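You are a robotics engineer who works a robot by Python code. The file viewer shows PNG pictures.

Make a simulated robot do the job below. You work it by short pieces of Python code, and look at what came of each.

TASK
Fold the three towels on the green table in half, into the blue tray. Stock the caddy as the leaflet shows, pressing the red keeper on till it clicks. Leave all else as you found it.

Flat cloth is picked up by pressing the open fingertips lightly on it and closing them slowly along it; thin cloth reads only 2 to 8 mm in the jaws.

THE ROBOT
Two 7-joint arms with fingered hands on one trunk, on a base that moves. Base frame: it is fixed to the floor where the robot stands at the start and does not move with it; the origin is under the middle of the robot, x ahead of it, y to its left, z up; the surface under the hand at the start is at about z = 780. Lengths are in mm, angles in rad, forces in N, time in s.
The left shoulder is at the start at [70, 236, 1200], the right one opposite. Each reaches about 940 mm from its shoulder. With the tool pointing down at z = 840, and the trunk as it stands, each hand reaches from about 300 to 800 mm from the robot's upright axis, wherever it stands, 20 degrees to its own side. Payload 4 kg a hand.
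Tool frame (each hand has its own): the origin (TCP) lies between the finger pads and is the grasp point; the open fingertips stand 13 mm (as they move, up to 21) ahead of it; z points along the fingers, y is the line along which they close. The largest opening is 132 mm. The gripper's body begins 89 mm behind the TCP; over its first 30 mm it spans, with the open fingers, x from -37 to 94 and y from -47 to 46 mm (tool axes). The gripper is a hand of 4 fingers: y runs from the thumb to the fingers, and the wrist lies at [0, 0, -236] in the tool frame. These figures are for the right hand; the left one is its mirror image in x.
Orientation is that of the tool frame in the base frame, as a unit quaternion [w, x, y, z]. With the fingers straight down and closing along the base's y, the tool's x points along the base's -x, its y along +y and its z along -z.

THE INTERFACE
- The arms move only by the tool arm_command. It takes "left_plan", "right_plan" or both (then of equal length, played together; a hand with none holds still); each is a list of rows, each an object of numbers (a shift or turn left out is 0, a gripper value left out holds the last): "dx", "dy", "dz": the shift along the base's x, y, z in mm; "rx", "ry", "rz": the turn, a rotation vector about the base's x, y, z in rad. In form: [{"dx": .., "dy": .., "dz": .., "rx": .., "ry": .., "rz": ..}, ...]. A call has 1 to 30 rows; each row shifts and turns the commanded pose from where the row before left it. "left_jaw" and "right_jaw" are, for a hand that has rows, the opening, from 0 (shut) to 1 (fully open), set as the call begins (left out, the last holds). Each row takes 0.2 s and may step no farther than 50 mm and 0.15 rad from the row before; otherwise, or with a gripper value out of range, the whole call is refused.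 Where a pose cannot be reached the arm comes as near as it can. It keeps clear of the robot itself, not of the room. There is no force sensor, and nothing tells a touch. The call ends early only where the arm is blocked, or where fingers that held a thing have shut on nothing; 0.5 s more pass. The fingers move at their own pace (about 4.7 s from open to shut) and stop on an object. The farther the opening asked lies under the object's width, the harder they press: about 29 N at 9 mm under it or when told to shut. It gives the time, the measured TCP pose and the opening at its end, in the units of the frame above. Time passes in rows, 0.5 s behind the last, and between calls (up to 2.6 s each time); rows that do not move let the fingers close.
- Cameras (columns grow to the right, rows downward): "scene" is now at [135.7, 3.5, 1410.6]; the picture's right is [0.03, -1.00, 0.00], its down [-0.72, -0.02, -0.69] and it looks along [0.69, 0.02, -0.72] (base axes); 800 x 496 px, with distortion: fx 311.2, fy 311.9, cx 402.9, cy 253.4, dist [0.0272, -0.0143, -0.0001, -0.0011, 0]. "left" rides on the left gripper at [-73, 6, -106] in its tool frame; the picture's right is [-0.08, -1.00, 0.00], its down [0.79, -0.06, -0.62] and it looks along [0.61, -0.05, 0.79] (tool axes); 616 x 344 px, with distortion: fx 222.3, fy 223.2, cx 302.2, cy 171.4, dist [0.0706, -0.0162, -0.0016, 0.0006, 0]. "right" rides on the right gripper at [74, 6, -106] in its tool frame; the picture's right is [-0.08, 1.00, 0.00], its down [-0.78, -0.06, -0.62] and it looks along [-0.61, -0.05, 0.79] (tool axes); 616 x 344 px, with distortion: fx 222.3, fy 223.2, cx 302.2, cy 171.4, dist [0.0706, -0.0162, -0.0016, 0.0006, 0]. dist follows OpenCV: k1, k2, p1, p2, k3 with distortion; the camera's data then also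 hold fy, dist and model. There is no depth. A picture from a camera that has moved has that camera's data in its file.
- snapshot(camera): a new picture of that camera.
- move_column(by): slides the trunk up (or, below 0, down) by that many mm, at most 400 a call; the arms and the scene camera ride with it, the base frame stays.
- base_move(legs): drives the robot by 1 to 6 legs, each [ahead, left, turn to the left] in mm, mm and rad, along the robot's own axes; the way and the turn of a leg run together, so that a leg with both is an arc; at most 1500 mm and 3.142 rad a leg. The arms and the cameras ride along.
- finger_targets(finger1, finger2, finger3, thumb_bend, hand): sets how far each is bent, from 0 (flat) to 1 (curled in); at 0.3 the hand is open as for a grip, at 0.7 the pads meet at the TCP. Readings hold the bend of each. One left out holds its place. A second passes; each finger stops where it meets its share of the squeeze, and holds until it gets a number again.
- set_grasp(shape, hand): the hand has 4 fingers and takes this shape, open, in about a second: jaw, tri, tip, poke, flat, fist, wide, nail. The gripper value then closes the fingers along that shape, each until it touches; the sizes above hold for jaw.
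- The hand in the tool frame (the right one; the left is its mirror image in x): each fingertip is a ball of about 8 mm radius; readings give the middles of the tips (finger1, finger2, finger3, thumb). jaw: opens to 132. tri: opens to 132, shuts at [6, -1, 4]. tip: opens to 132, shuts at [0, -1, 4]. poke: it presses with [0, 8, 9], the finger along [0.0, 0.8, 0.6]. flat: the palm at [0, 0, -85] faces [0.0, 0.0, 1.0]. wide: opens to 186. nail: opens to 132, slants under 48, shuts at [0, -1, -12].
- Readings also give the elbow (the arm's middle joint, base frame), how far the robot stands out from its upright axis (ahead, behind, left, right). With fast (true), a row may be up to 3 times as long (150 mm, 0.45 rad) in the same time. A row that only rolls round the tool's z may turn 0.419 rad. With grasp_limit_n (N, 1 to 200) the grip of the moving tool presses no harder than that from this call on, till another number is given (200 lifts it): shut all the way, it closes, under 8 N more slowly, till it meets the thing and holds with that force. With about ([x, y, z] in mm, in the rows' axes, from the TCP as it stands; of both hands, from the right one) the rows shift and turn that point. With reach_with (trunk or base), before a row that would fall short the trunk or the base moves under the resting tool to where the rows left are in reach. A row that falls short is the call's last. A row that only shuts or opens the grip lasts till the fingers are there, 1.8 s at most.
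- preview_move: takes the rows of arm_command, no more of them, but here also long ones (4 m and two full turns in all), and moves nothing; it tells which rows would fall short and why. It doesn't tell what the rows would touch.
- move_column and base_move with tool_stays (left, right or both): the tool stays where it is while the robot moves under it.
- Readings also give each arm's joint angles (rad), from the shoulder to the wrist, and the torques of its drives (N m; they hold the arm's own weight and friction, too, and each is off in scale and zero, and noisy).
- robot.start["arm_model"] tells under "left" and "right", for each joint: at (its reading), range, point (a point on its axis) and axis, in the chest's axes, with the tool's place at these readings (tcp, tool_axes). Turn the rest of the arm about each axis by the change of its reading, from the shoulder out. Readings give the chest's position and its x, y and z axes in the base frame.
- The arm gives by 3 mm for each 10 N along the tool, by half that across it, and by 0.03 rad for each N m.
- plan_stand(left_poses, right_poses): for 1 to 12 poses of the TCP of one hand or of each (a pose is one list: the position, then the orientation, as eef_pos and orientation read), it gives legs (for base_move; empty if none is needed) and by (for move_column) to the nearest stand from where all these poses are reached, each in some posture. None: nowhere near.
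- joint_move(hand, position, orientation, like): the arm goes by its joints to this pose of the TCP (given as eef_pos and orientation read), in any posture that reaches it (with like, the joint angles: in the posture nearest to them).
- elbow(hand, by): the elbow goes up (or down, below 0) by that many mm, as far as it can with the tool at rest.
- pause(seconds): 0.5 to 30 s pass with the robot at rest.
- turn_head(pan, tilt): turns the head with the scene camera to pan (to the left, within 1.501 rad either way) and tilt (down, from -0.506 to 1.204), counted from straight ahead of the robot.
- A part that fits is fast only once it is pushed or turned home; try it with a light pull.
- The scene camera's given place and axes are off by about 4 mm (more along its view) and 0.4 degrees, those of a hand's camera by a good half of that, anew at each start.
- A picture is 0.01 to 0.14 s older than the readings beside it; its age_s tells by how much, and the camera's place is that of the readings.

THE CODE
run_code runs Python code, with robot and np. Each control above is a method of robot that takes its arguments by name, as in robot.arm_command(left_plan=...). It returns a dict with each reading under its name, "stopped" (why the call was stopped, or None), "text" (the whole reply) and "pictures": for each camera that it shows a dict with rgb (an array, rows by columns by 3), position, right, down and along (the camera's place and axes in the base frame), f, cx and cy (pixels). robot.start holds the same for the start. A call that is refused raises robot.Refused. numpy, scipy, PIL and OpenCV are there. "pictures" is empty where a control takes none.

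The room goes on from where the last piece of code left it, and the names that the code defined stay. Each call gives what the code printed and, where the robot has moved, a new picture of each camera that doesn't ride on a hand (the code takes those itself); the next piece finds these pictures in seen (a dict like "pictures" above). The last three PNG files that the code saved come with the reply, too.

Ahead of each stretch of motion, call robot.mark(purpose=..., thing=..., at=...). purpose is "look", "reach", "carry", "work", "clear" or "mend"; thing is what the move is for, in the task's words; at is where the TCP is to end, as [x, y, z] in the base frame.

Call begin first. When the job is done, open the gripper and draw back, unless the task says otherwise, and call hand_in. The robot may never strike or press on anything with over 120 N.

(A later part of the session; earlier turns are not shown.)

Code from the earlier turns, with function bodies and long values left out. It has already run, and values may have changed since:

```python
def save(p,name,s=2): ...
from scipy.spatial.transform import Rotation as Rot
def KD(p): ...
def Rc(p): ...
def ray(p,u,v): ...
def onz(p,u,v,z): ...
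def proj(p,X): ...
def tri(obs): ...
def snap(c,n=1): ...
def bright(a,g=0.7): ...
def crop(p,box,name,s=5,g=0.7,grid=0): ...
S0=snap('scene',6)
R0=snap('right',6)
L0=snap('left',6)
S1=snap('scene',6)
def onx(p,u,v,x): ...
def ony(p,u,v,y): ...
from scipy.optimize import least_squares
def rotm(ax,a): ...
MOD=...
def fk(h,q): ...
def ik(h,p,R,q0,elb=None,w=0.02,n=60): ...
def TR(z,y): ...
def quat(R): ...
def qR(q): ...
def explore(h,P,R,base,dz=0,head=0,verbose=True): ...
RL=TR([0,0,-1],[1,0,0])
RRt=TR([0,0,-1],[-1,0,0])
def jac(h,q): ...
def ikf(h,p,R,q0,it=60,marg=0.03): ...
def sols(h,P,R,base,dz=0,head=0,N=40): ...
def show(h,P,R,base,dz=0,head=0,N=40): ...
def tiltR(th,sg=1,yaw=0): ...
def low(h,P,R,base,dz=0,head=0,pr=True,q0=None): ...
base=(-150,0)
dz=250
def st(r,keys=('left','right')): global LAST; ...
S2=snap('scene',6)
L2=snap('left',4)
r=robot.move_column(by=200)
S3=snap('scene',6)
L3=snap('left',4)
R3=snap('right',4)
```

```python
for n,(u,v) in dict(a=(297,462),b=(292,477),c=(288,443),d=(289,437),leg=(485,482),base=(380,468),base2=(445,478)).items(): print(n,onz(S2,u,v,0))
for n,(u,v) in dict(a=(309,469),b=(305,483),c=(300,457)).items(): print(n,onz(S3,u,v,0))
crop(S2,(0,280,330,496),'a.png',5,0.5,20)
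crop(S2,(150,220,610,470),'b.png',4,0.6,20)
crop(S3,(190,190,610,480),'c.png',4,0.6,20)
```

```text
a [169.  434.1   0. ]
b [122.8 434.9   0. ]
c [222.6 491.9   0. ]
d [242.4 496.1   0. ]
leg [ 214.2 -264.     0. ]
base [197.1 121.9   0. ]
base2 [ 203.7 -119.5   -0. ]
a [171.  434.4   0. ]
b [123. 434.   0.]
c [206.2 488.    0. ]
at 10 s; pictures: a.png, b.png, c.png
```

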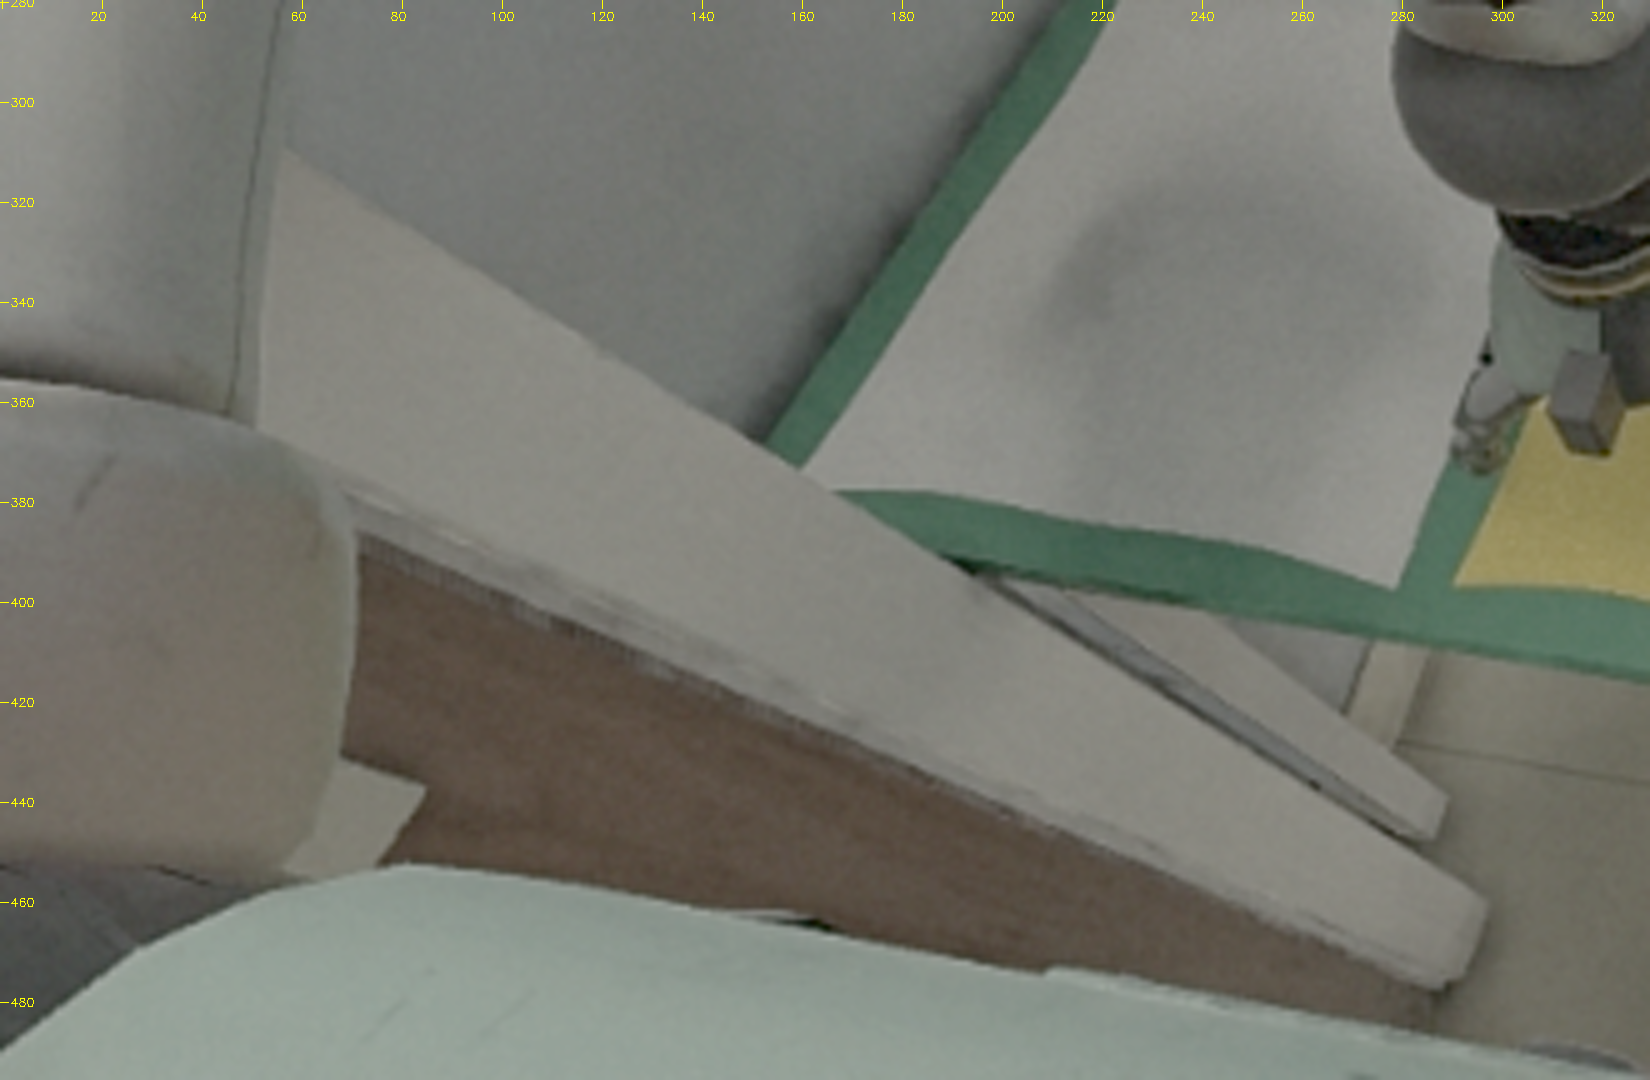

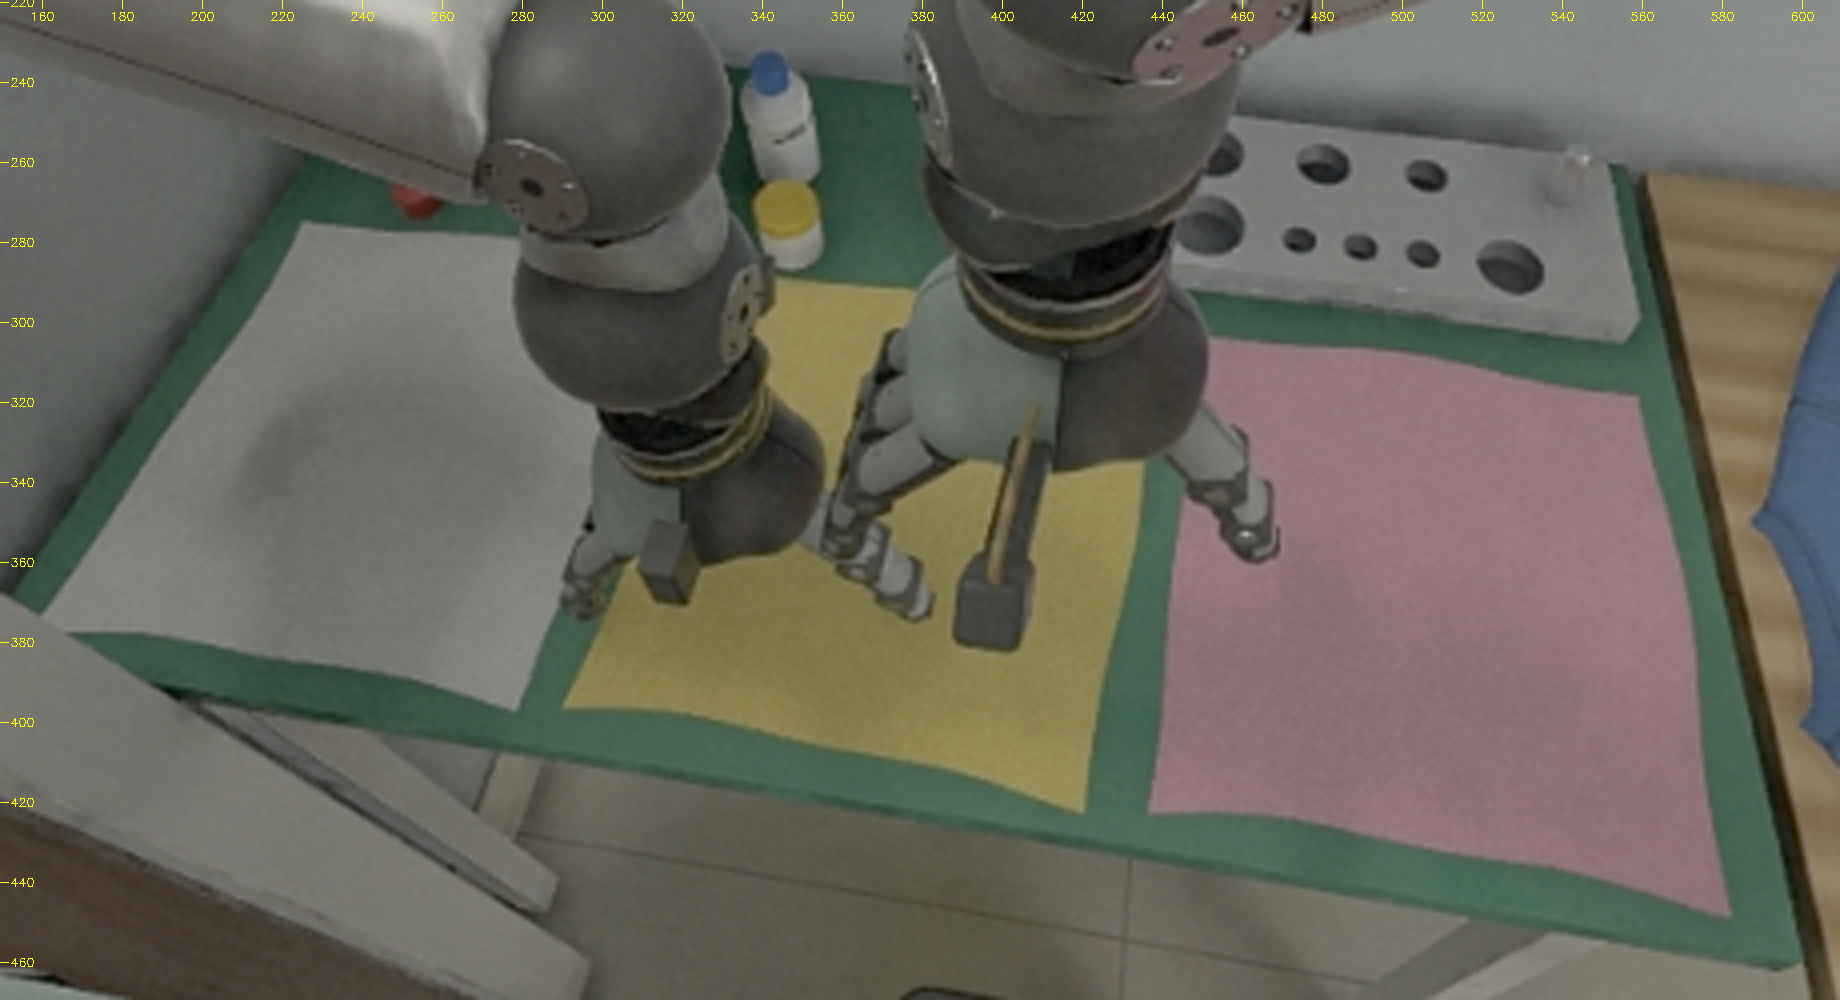

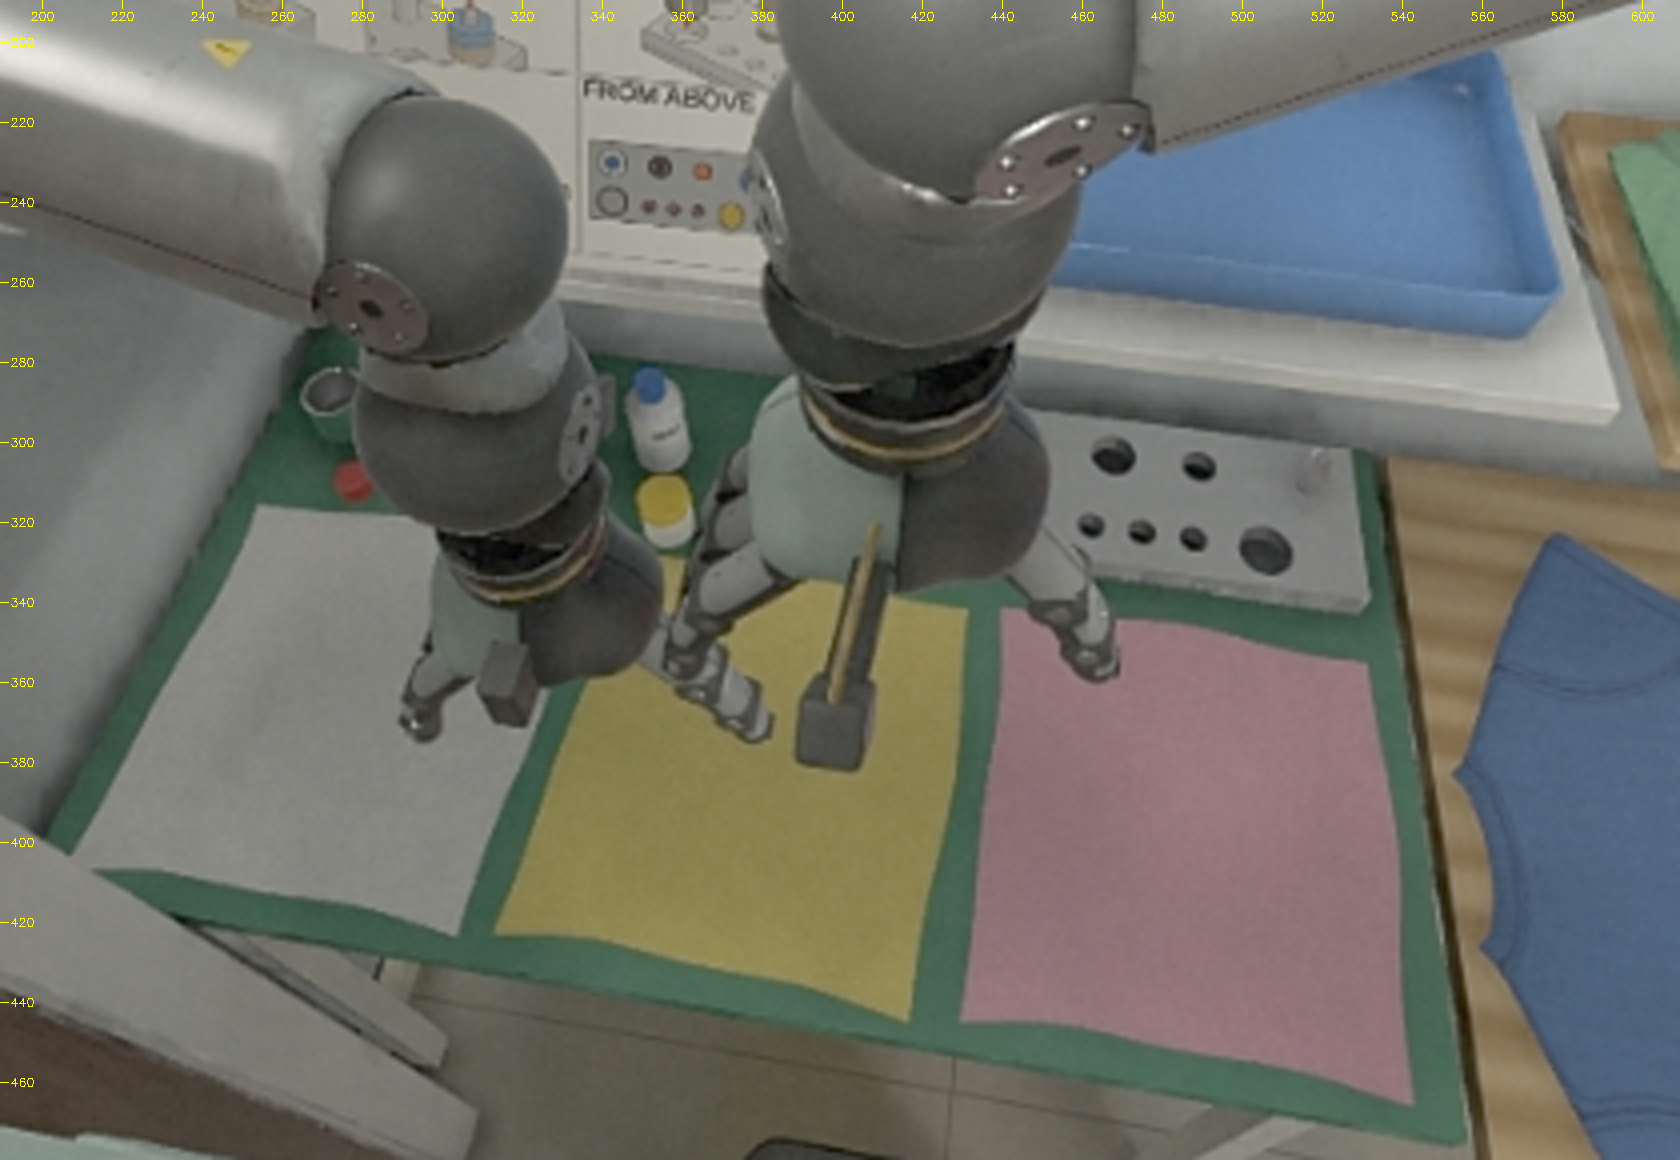

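```python
robot.mark(purpose='look',thing='free room beside the robot',at=[251,172,1027])
r=robot.turn_head(pan=-1.2,tilt=1.0);S4=snap('scene',3)
crop(S4,(0,0,800,496),'a.png',2,0.6,50)
r=robot.turn_head(pan=1.4,tilt=0.9);S5=snap('scene',3)
crop(S5,(0,0,800,496),'b.png',2,0.55,50)
```

```text
at 15 s; pictures: scene, a.png, b.png
```

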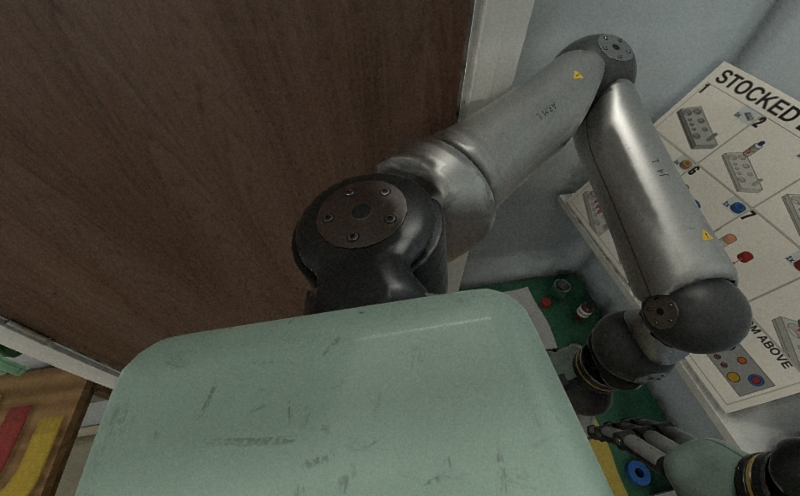

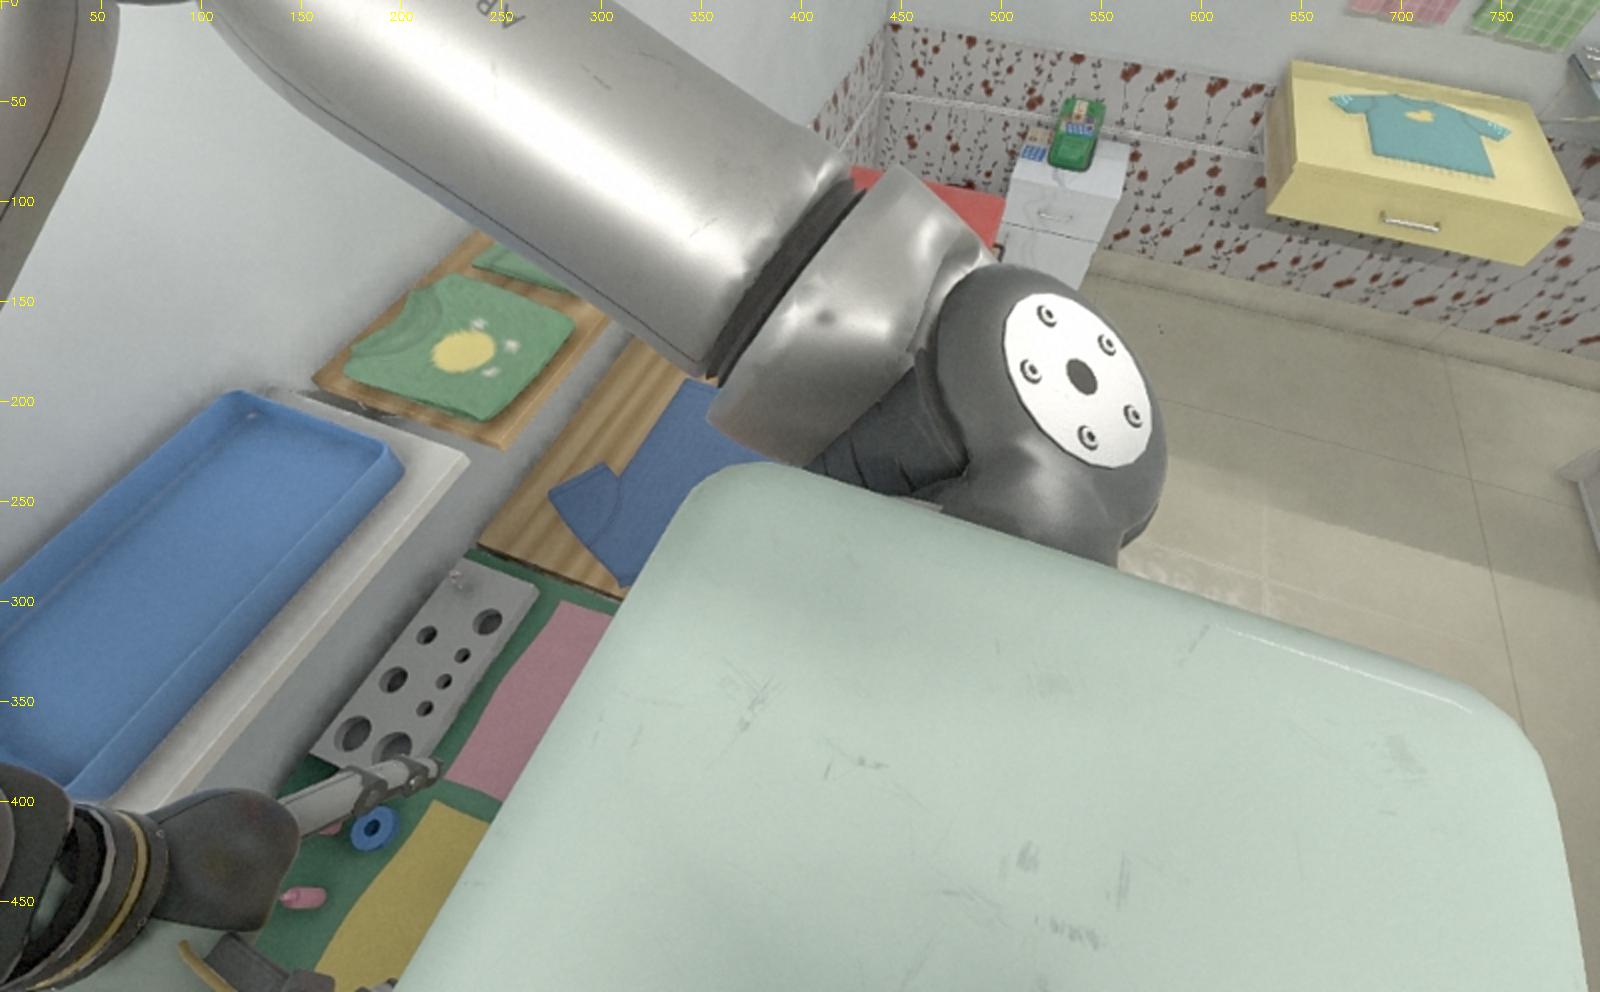

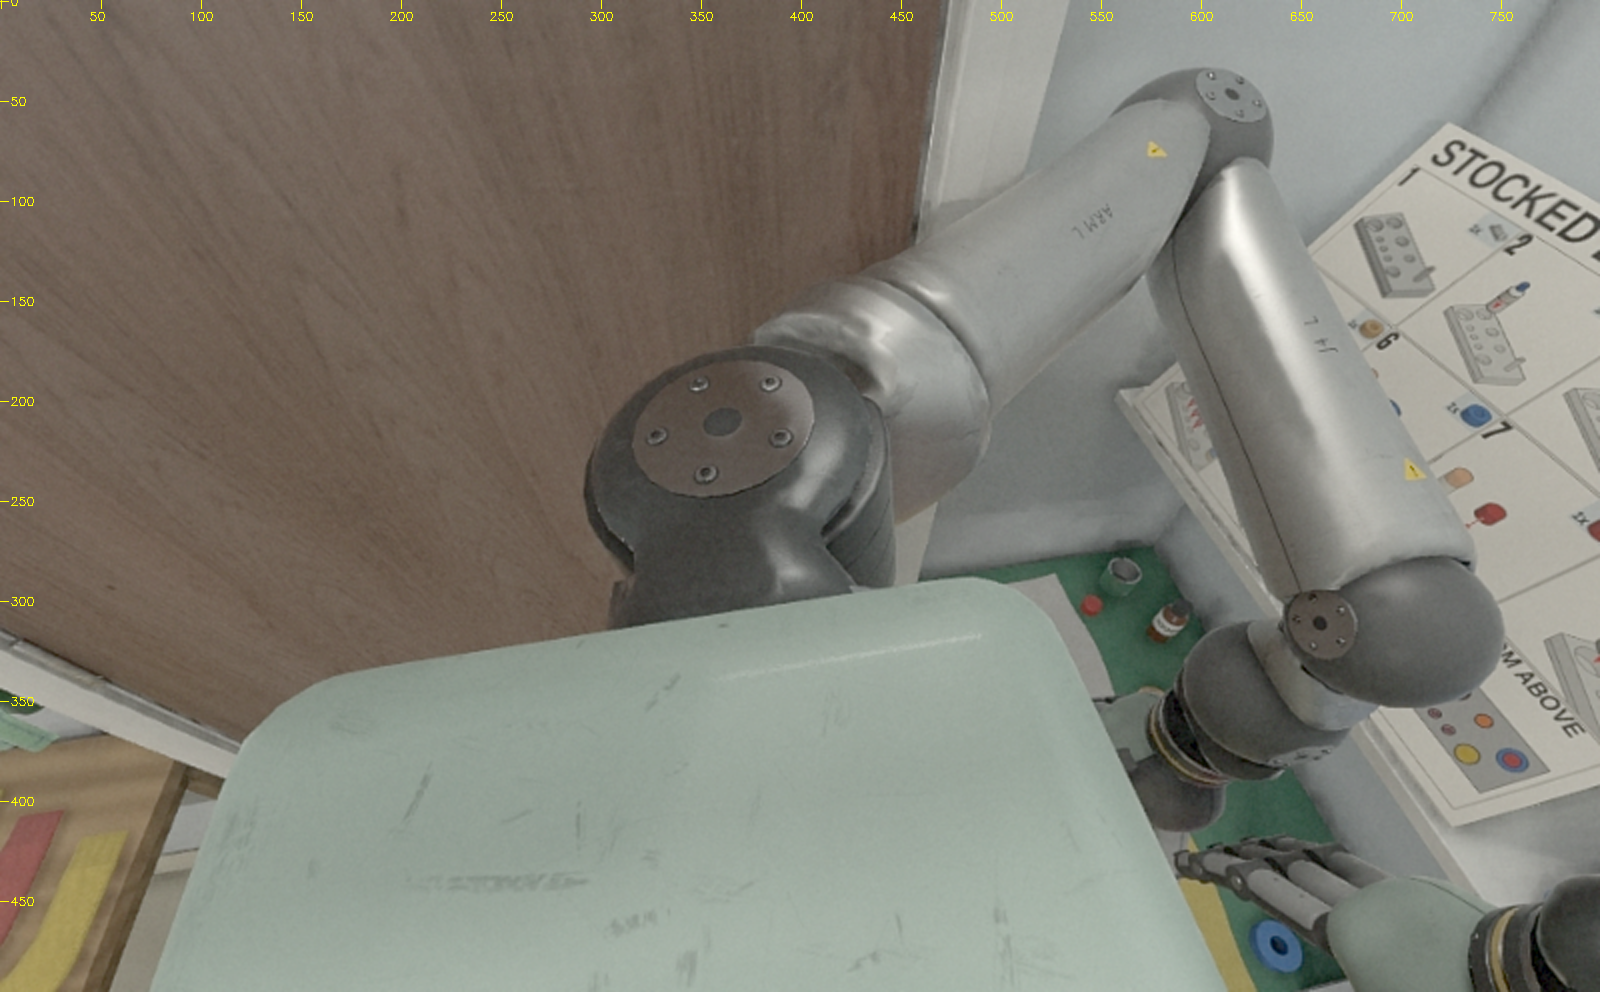

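```python
T=lambda *o: (lambda X,e:(np.round(X,1).tolist(),[x.tolist() for x in e]))(*tri(o))
print('gFL',T((S0,165,347),(S2,224.6,275),(S3,253.5,315.8)))
print('gNR',T((S2,278.8,397),(S3,304,423)))
print('yNL',T((S2,290.2,396.5),(S3,313,423),(L0,217,235)))
print('yNR',T((S2,420.7,422.3),(S3,417,444.7),(R3,284,3)))
print('yFR',T((S0,411.7,354),(S3,431.3,341.5),(R3,292,135.5),(R0,282,149.3)))
print('pFL',T((S3,439.5,341.3),(R3,284,137.6),(R0,268.7,152.5)))
print('pFR',T((S0,540.3,356),(S2,559,318.5),(S3,531.3,355),(R3,183.5,143),(R0,105,161)))
print('pNR',T((S2,582,448.5),(S3,542.7,465.7),(R3,126,16)))
print('pNL',T((S2,436.8,422.3),(S3,429.7,444.7),(R3,269,8)))
print('yFL',onz(R3,397,131.3,784),'gFR',onz(R3,409,128.5,784))
print('tabNR',T((S2,599,460),(S3,556,474.5),(R3,108,8.5)))
print('shelfFR top',T((S0,640.3,249),(S2,665,204.5),(S3,594,291),(S4,234,230)))
print('shelfFL top',onz(S5,559,195,1140))
print('trayNR bottom',T((S0,600,229),(S3,570,273.5)))
print('trayNR rim',T((S0,613,209),(S3,578,262),(S4,201,235)))
print('trayFR rim',T((S3,562,203),(S4,118,195)))
print('trayNL rim',onx(R3,335,322,445), 'FL',T((S0,382,138.5),(S1,592.5,358),(S2,432,96)))
print('door post', ony(S5,530,20,434),ony(S5,487,20,434),ony(S5,460,280,434),ony(S5,60,345,434))
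print('door edge',onx(S5,472,20,123))
print('wood edge',onz(S3,562,495,783), 'rear table',onz(S5,90,385,783),onz(S5,45,490,783))
```

```text
gFL ([446.8, 526.1, 777.9], [[-0.3, -0.2], [0.2, 0.2], [0.0, 0.0]])
gNR ([195.0, 275.9, 773.3], [[0.3, -0.3], [-0.2, 0.3]])
yNL ([196.6, 252.3, 783.2], [[-0.3, -0.4], [-0.4, 0.1], [1.6, -0.3]])
yNR ([183.1, 1.9, 817.0], [[1.0, -0.9], [0.5, 0.6], [1.6, -0.6]])
yFR ([431.6, -9.5, 796.5], [[1.0, 0.9], [1.0, 1.7], [1.9, 1.2], [0.9, 1.9]])
pFL ([440.5, -32.3, 786.7], [[1.0, 1.6], [1.2, 0.9], [0.4, 1.1]])
pFR ([437.6, -276.0, 792.9], [[0.7, 0.6], [0.7, 0.3], [0.3, 1.3], [2.3, 1.0], [-0.8, 1.6]])
pNR ([187.4, -264.2, 808.7], [[0.9, -0.5], [-0.4, 0.7], [0.4, 0.3]])
pNL ([188.1, -24.9, 812.4], [[0.6, -0.7], [0.1, 0.6], [0.8, -0.2]])
yFL [441.9 235.8 784. ] gFR [436.7 261.9 784. ]
tabNR ([176.8, -291.6, 802.0], [[1.3, -0.7], [-0.6, 0.9], [0.6, 0.4]])
shelfFR top ([404.5, -272.4, 1143.2], [[-0.1, 0.9], [0.1, 0.5], [-0.5, 2.0], [-2.6, -2.0]])
shelfFL top [ 407.9  539.4 1140. ]
trayNR bottom ([443.7, -241.4, 1141.4], [[-0.5, -0.5], [0.3, 0.4]])
trayNR rim ([420.6, -228.2, 1186.3], [[1.3, 3.2], [-2.5, 5.7], [-7.8, -5.9]])
trayFR rim ([623.3, -249.1, 1164.4], [[0.1, -0.2], [0.1, 0.2]])
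trayNL rim [ 445.    47.4 1176.4] FL ([600.7, 48.2, 1180.1], [[0.2, 0.9], [-0.1, -0.4], [0.1, -0.6]])
door post [ 173.  434. 1498.] [ 126.8  434.  1500.3] [ 169.3  434.  1020.5] [-649.6  434.  1001.2]
door edge [ 123.   466.5 1491.8]
wood edge [ 147.3 -306.9  783. ] rear table [-752.4  437.   783. ] [-759.1  220.8  783. ]
at 15 s; pictures: none, as the robot has not moved
```

```python
crop(L3,(0,0,616,344),'a.png',3,0.5,50);crop(L0,(300,150,616,344),'b.png',4,0.5,20);crop(L2,(0,0,616,344),'c.png',3,0.5,50)
print(onz(S4,585,230,783),onz(S4,560,282,783),onz(S4,540,140,783))
```

```text
[-337.6 -850.6  783. ] [-283.4 -626.2  783. ] [ -136.8 -1255.7   783. ]
at 15 s; pictures: a.png, b.png, c.png
```

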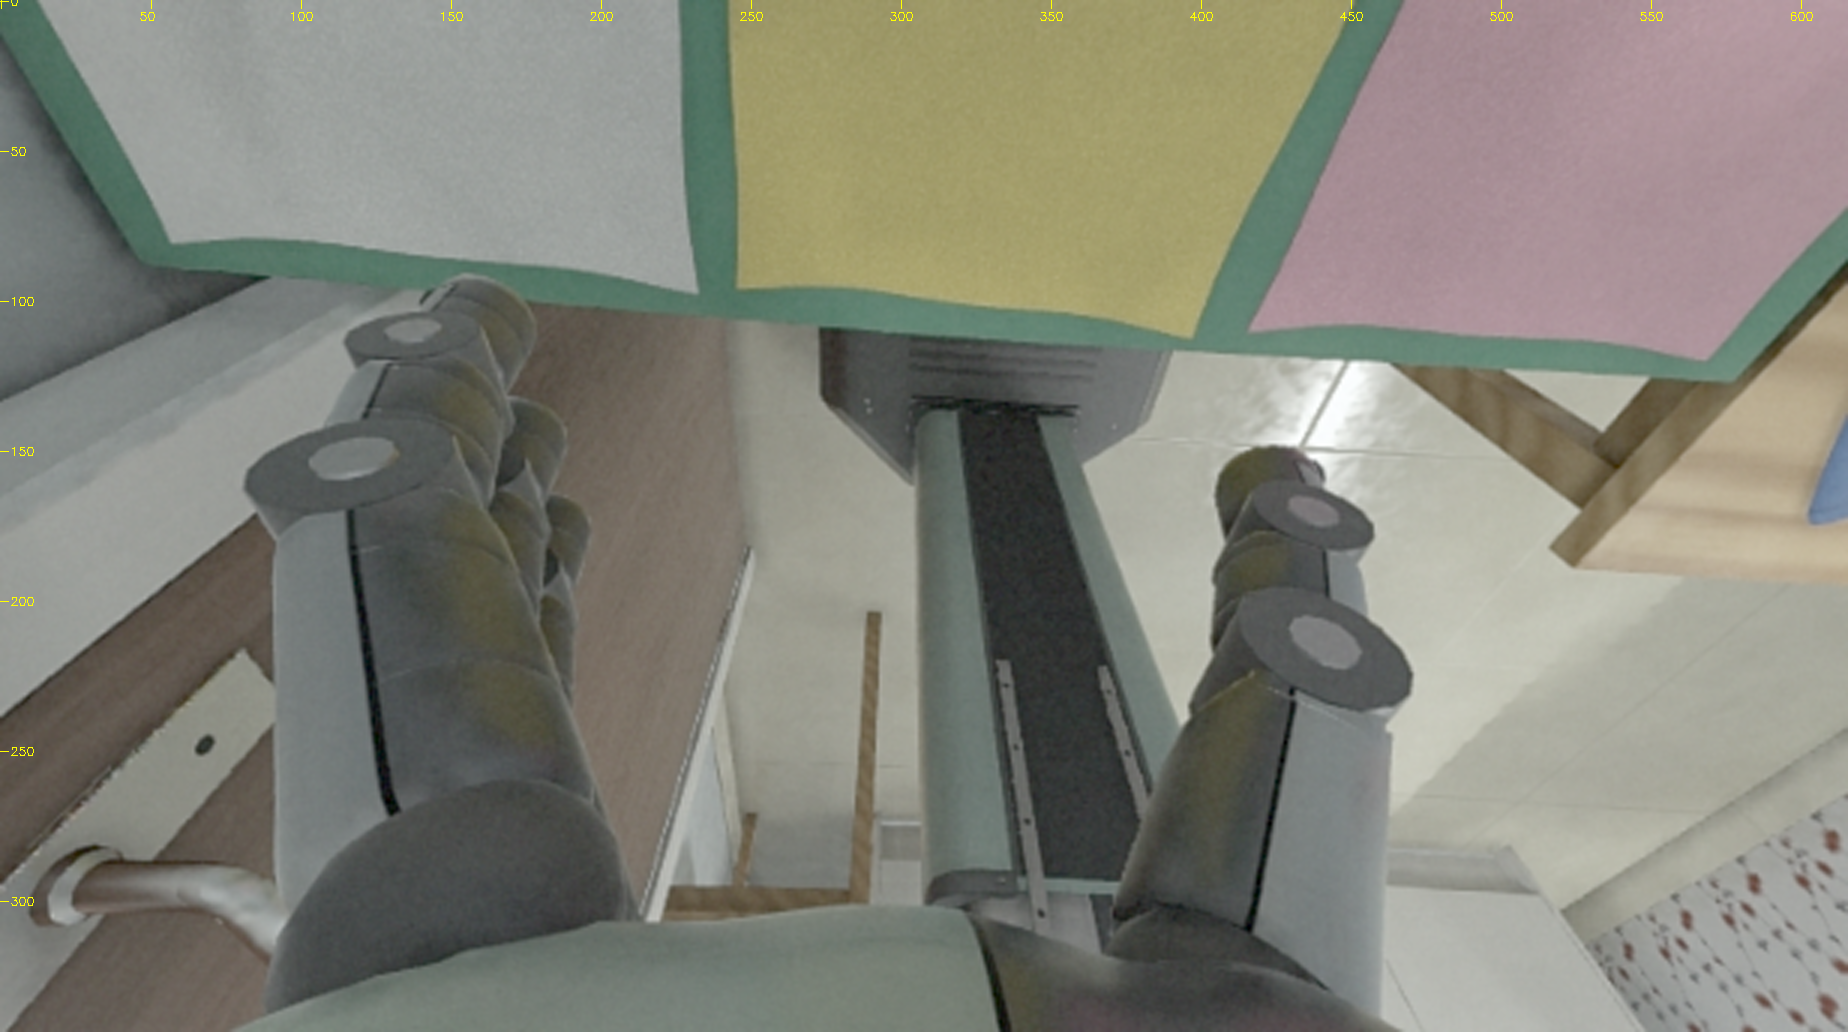

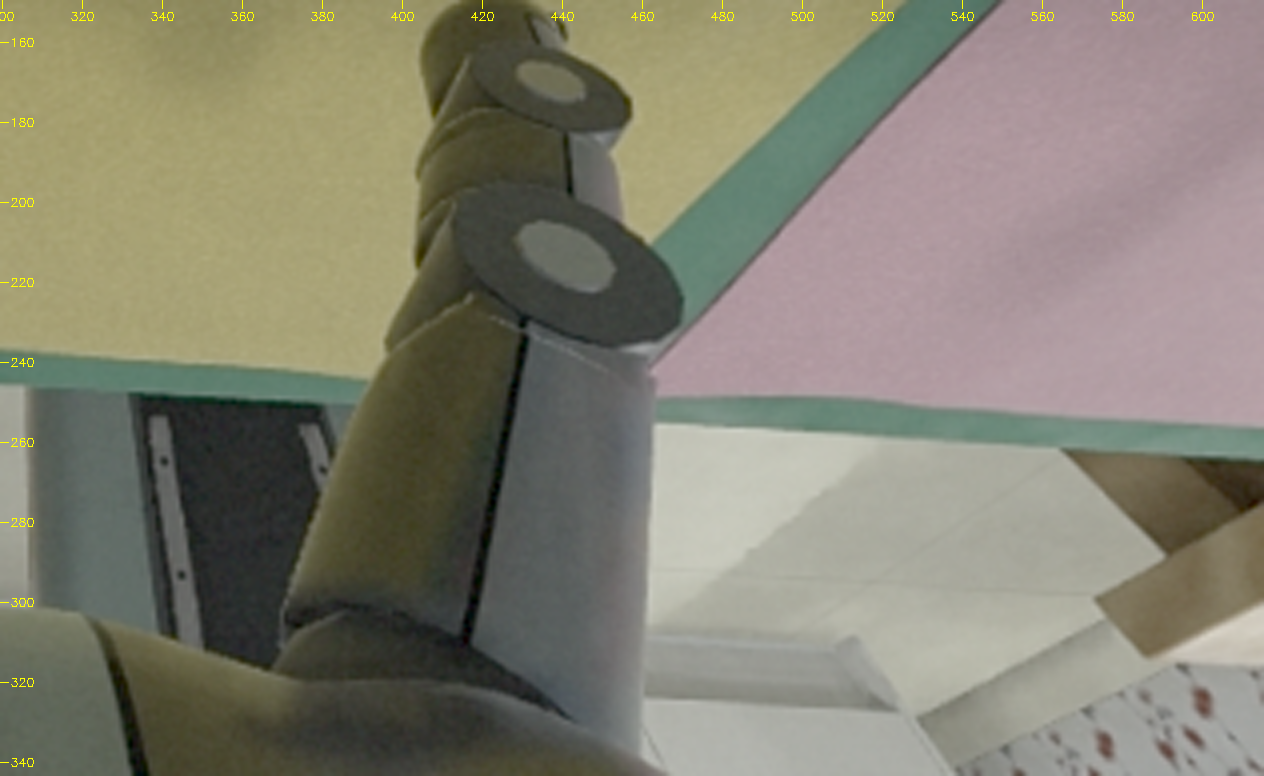

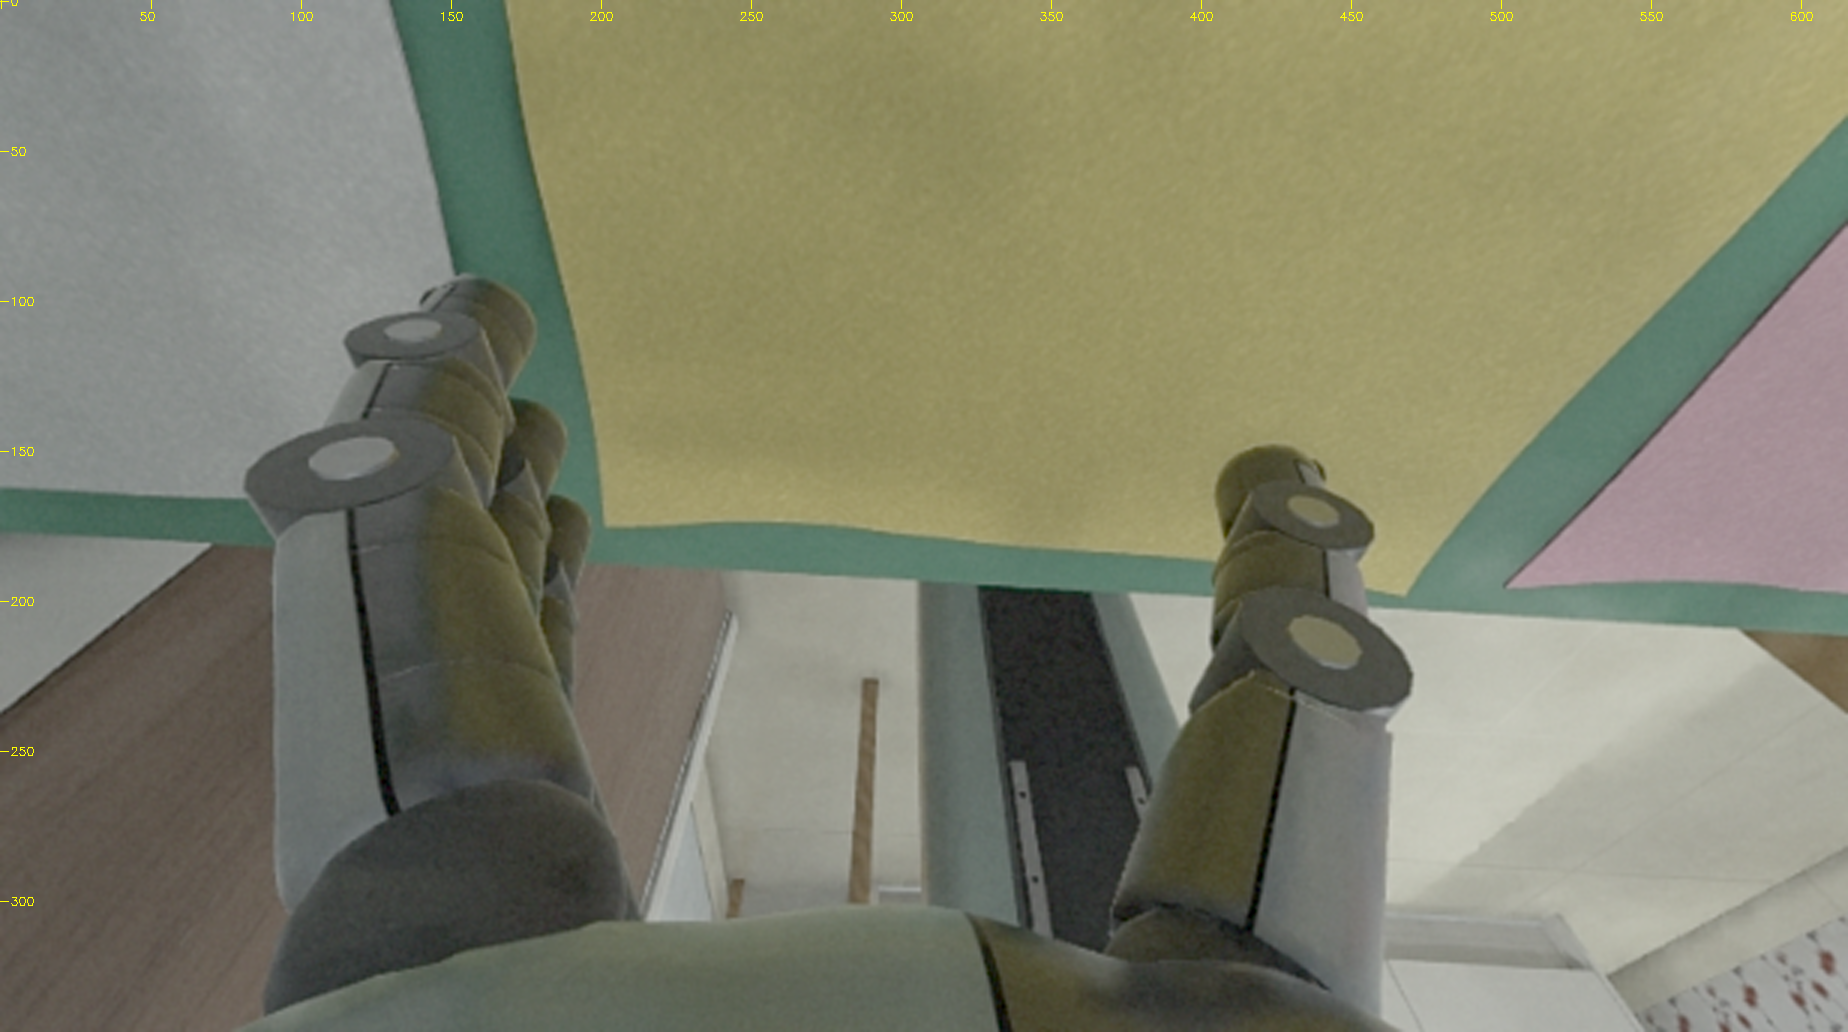

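```python
print('wood corner',T((L3,525,188.5),(L0,587,314)))
print('yNL',T((L0,217,235),(L2,200.7,175.3),(L3,245.3,96)))
print('yNR',T((L2,468.3,198),(L3,397.5,112)))
print('pNL',T((L2,501,195),(L3,415.3,110)))
print('pNR',onz(L3,568,119.3,783),'gNL',onz(L3,56.5,80.7,783),'gNR',onz(L3,232.3,97.5,783))
print('handle',ony(L3,22,295,460),ony(L3,75,296,405),ony(L3,92,310,405))
print('base',onz(L3,273,130,300),onz(L3,382,142,300),onz(L3,389,120,300))
print('leg',onx(L3,470,121,30),onx(L3,520,155,30))
print('R: yFR',T((R0,282,149.3),(R3,292,135.5)),'pFL',T((R3,284,137.6),(R0,268.7,152.5)),'pFR',T((R3,183.5,143),(R0,105,161)))
for p,uv in((S2,(290.2,396.5)),(S3,(313,423)),(S2,(420.7,422.3)),(S2,(436.8,422.3)),(S2,(582,448.5)),(S2,(559,318.5)),(S3,(439.5,341.3)),(S3,(431.3,341.5))): print(onz(p,*uv,783))
```

```text
wood corner ([31.1, -310.0, 773.8], [[0.4, -0.1], [-0.7, -0.1]])
yNL ([187.3, 258.1, 777.0], [[-0.6, -0.2], [0.1, 0.3], [0.4, 0.0]])
yNR ([181.2, 7.9, 778.7], [[-1.0, 0.4], [0.4, -0.3]])
pNL ([185.9, -20.3, 777.0], [[-1.2, 0.6], [0.5, -0.5]])
pNR [ 186.2 -259.8  783. ] gNL [184.6 527.5 783. ] gNR [185.4 277.8 783. ]
handle [  35.8  460.  1016.4] [  38.1  405.  1017.5] [   0.2  405.  1017.5]
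base [-129.1  266.5  300. ] [-150.2 -200.5  300. ] [ -49.4 -197.   300. ]
leg [  30.  -387.1  448.2] [  30.  -400.9  640.2]
R: yFR ([442.4, -15.3, 771.9], [[-0.7, -0.5], [0.4, 0.4]]) pFL ([445.7, -36.2, 774.0], [[0.3, 0.3], [-0.5, -0.5]]) pFR ([444.9, -291.8, 775.8], [[0.1, 0.3], [-0.2, -0.5]])
[196.1 251.4 783. ]
[197.  251.5 783. ]
[189.5   2.8 783. ]
[193.9 -25.8 783. ]
[ 192.4 -274.4  783. ]
[ 444.5 -279.3  783. ]
[446.7 -29.3 783. ]
[442.6  -6.6 783. ]
at 15 s; pictures: none, as the robot has not moved
```

```python
robot.mark(purpose='reach',thing='pink towel',at=[318,-67,860])
r=robot.turn_head(pan=0.0,tilt=0.9)
r=robot.base_move(legs=[[-63,-85,-0.005]]);st(r)
def chest(r=None):
    r=r or LAST
    return np.array(r['chest position']),np.array(r['chest axes']).T
def world_fk(h,q,r=None):
    c,C=chest(r);P,R,pts,ax=fk(h,q);return C@P+c,C@R,pts@C.T+c
b=r['robot x, y, heading']
qL=low('left',[318,-67,880],RL,b[:2],200)
bR=show('right',[318,-237,880],RRt,b[:2],200)
for h,qt in(('left',qL),('right',bR[0])):
    q0=np.array(r[h+'_joint angles'])
    for t in np.linspace(0,1,7):
        P,R,pts=world_fk(h,q0+(qt-q0)*t);print(h,P,'elb',pts[3],'J5',pts[4],np.round(R[:,2],2).tolist())
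```

```text
stopped None t 18.8 base [-148.4, -86.0, -0.005] chest [-147.6, -85.8, 1399.4] out [460.0, 290.0, 510.0, 320.0]
  left [187.8, 82.7, 1029.2] [-0.003, 0.003, 1.0, 0.004] open 131.8 elb [205.8, 349.1, 1430.0] 
     q [1.719, 0.693, -1.977, 2.402, -1.279, -0.143, -1.478] tq [12.87, 0.52, 2.58, 0.65, 0.0, 0.16, 0.09]
  right [182.1, -60.3, 1163.0] [-0.003, 0.0, 1.0, -0.003] open 131.8 elb [231.0, -329.9, 1553.8] 
     q [2.044, 0.113, -1.721, 2.166, -1.227, 0.342, 2.07] tq [17.1, 0.77, 5.93, -3.2, 0.16, -0.01, 0.16]
   left err 0 mg 0.20(j6) [0.18, -0.06, -0.56, 1.61, 0.2, -1.8, 0.37] elb [  10.  110. 1066.] J5 [ 247.  -40. 1098.]
   right low mg 0.05 [0.06, -0.0, -0.22, 1.77, 0.03, -1.83, -2.95] elb [ -28. -314. 1055.] J5 [ 244. -251. 1096.]
   right best mg 0.45 [1.44, 0.49, -2.07, 1.69, -1.02, -0.18, -0.39] elb [ 235. -461. 1343.] J5 [ 331. -242. 1194.]
   right high mg 0.31 [1.55, 0.42, -2.26, 1.71, -0.88, -0.1, -0.31] elb [ 247. -441. 1375.] J5 [ 326. -239. 1194.]
left [ 185.4   81.6 1030.8] elb [ 204.8  346.8 1430.8] J5 [ 197.7   78.4 1344.7] [-0.0, 0.01, -1.0]
left [ 235.5  -95.  1040.2] elb [ 227.6  307.5 1362.3] J5 [ 214.7   28.6 1323.2] [0.17, -0.4, -0.9]
left [ 291.4 -226.  1099.1] elb [ 227.1  267.1 1286.3] J5 [ 228.   -14.3 1303.1] [0.37, -0.65, -0.66]
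left [ 369.8 -268.  1150.7] elb [ 202.1  226.4 1211.1] J5 [ 242.4  -44.1 1279.3] [0.61, -0.63, -0.49]
left [ 440.6 -222.3 1128.1] elb [ 154.3  186.4 1145. ] J5 [ 257.5  -57.4 1241.9] [0.74, -0.38, -0.56]
left [ 436.8 -135.2 1016.5] elb [  88.   147.4 1094.7] J5 [ 264.   -54.8 1181.8] [0.55, -0.09, -0.83]
left [315.9 -68.3 878.9] elb [   9.1  109.8 1065.3] J5 [ 245.1  -41.  1097.3] [-0.0, 0.0, -1.0]
right [ 179.   -61.1 1164.5] elb [ 229.8 -332.6 1554.4] J5 [ 156.9  -72.2 1474.9] [-0.0, -0.01, -1.0]
right [ 213.4  -57.7 1135.2] elb [ 243.3 -354.7 1519.9] J5 [ 203.7  -85.4 1446.7] [-0.03, 0.07, -1.0]
right [ 248.2  -66.6 1097.6] elb [ 251.6 -376.7 1483.9] J5 [ 246.3 -105.  1409.2] [-0.03, 0.11, -0.99]
right [ 279.6  -89.  1051.4] elb [ 254.6 -398.6 1447.3] J5 [ 282.1 -131.  1363.2] [-0.03, 0.13, -0.99]
right [ 303.5 -125.3  997.8] elb [ 252.2 -420.3 1410.8] J5 [ 308.9 -163.1 1310.3] [-0.02, 0.12, -0.99]
right [ 316.4 -175.4  939.1] elb [ 244.6 -441.6 1375.4] J5 [ 324.8 -201.  1252.6] [-0.0, 0.08, -1.0]
right [ 315.2 -238.3  878.9] elb [ 231.9 -462.5 1341.9] J5 [ 328.4 -244.  1192.4] [-0.0, 0.0, -1.0]
at 19 s; pictures: scene
```

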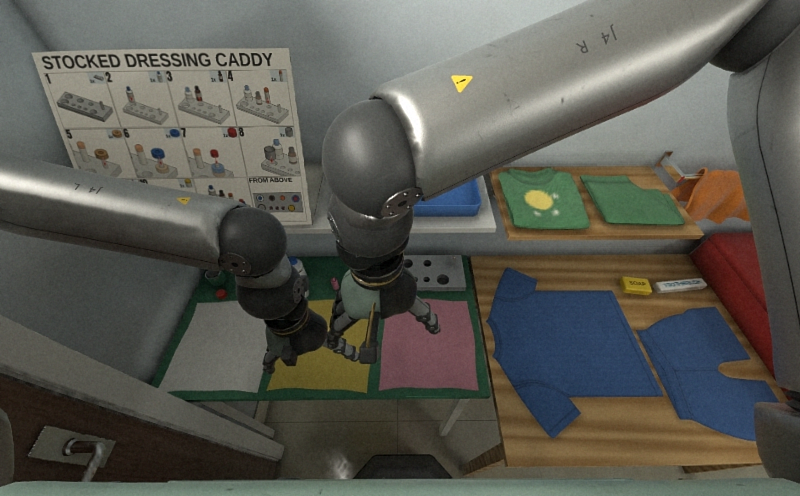

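```python
S6=snap('scene',6)
def ikw(h,P,R,q0,r=None):
    c,C=chest(r);return ikf(h,C.T@(np.array(P,float)-c),C.T@R,q0,100)
q0=np.array(LAST['left_joint angles'])
def pathpts(h,qs,n=10):
    out=[]
    for a,b in zip(qs[:-1],qs[1:]):
        for t in np.linspace(0,1,n):
            P,R,pts=world_fk(h,a+(b-a)*t);out.append(np.r_[P,pts[3],pts[4],R[:,2]])
    return np.array(out)
for P in([318,-67,840],[260,60,850]):
  o=sols('left',P,RL,b[:2],200,N=80)
  for s in o[::max(1,len(o)//8)]:
    pp=pathpts('left',[q0,s[0]])
    print(P,np.round(s[0],2).tolist(),'elb',np.round(s[1][3]),'tcp min',pp[:,:3].min(0),'max',pp[:,:3].max(0),'elby',pp[:,4].max().round())
```

```text
[318, -67, 840] [0.16, -0.09, -0.49, 1.51, 0.01, -1.69, 0.49] elb [   2.  104. 1064.] tcp min [ 185.4 -262.6  838.9] max [ 455.7   81.6 1133.3] elby 347.0
[318, -67, 840] [0.16, -0.08, -0.52, 1.51, 0.12, -1.69, 0.41] elb [   3.  106. 1064.] tcp min [ 185.4 -265.4  838.9] max [ 458.9   81.6 1136.7] elby 347.0
[318, -67, 840] [0.17, -0.07, -0.57, 1.5, 0.29, -1.69, 0.28] elb [   6.  107. 1065.] tcp min [ 185.4 -269.9  838.9] max [ 464.3   81.6 1142.4] elby 347.0
[318, -67, 840] [0.24, -0.07, -0.7, 1.43, 0.84, -1.71, -0.13] elb [  25.  104. 1071.] tcp min [ 185.4 -279.7  838.9] max [ 488.9   81.6 1165.9] elby 347.0
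[318, -67, 840] [0.25, -0.21, -0.16, 1.33, -1.26, -1.74, 1.47] elb [  35.   72. 1080.] tcp min [ 185.4 -202.6  838.9] max [ 445.5   81.6 1108.2] elby 347.0
[318, -67, 840] [0.35, -0.11, -0.82, 1.28, 1.43, -1.75, -0.62] elb [  58.   88. 1086.] tcp min [ 185.4 -278.4  838.9] max [ 536.2   81.6 1199.2] elby 347.0
[318, -67, 840] [1.0, 0.2, -1.51, 1.31, -1.34, -0.52, 2.6] elb [ 213.  188. 1215.] tcp min [185.4 -68.3 838.9] max [ 325.    81.6 1030.8] elby 347.0
[318, -67, 840] [1.11, 0.2, -1.7, 1.34, -1.25, -0.38, 2.68] elb [ 229.  186. 1244.] tcp min [185.4 -68.3 839. ] max [ 317.3   81.6 1030.8] elby 347.0
[260, 60, 850] [-0.11, 0.03, -0.26, 1.86, 0.02, -1.75, 0.24] elb [ -86.  152. 1052.] tcp min [ 185.4 -254.5  849.2] max [ 424.5   81.6 1165.4] elby 347.0
[260, 60, 850] [-0.09, 0.07, -0.33, 1.86, 0.2, -1.76, 0.13] elb [ -82.  163. 1052.] tcp min [ 185.4 -253.7  849.3] max [ 426.4   81.6 1164.4] elby 347.0
[260, 60, 850] [-0.11, -0.09, -0.07, 1.85, -0.51, -1.77, 0.56] elb [ -86.  115. 1053.] tcp min [ 185.4 -250.9  849.1] max [ 424.    81.6 1171.2] elby 347.0
[260, 60, 850] [-0.01, 0.17, -0.53, 1.83, 0.74, -1.79, -0.19] elb [ -55.  193. 1055.] tcp min [ 185.4 -245.   849.2] max [ 441.4   81.6 1163. ] elby 347.0
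[260, 60, 850] [-0.05, -0.25, 0.17, 1.78, -1.1, -1.84, 0.9] elb [ -64.   67. 1062.] tcp min [ 185.4 -239.5  849.2] max [ 436.    81.6 1190.7] elby 347.0
[260, 60, 850] [0.2, 0.3, -0.86, 1.73, 1.4, -1.92, -0.55] elb [   7.  229. 1072.] tcp min [ 185.4 -214.3  849.2] max [ 472.5   81.6 1160.5] elby 347.0
[260, 60, 850] [0.82, 0.59, -1.33, 1.72, -1.44, -0.63, 2.58] elb [ 149.  318. 1199.] tcp min [185.4  29.5 849.2] max [ 269.    81.6 1030.8] elby 347.0
[260, 60, 850] [0.88, 0.6, -1.42, 1.73, -1.39, -0.59, 2.6] elb [ 158.  320. 1212.] tcp min [185.4  34.  849.2] max [ 265.9   81.6 1030.8] elby 347.0
[260, 60, 850] [1.36, 0.51, -2.1, 1.8, -0.98, -0.31, 2.82] elb [ 226.  294. 1319.] tcp min [185.4  54.  849.2] max [ 258.4   81.6 1030.8] elby 347.0
at 19 s; pictures: none, as the robot has not moved
```

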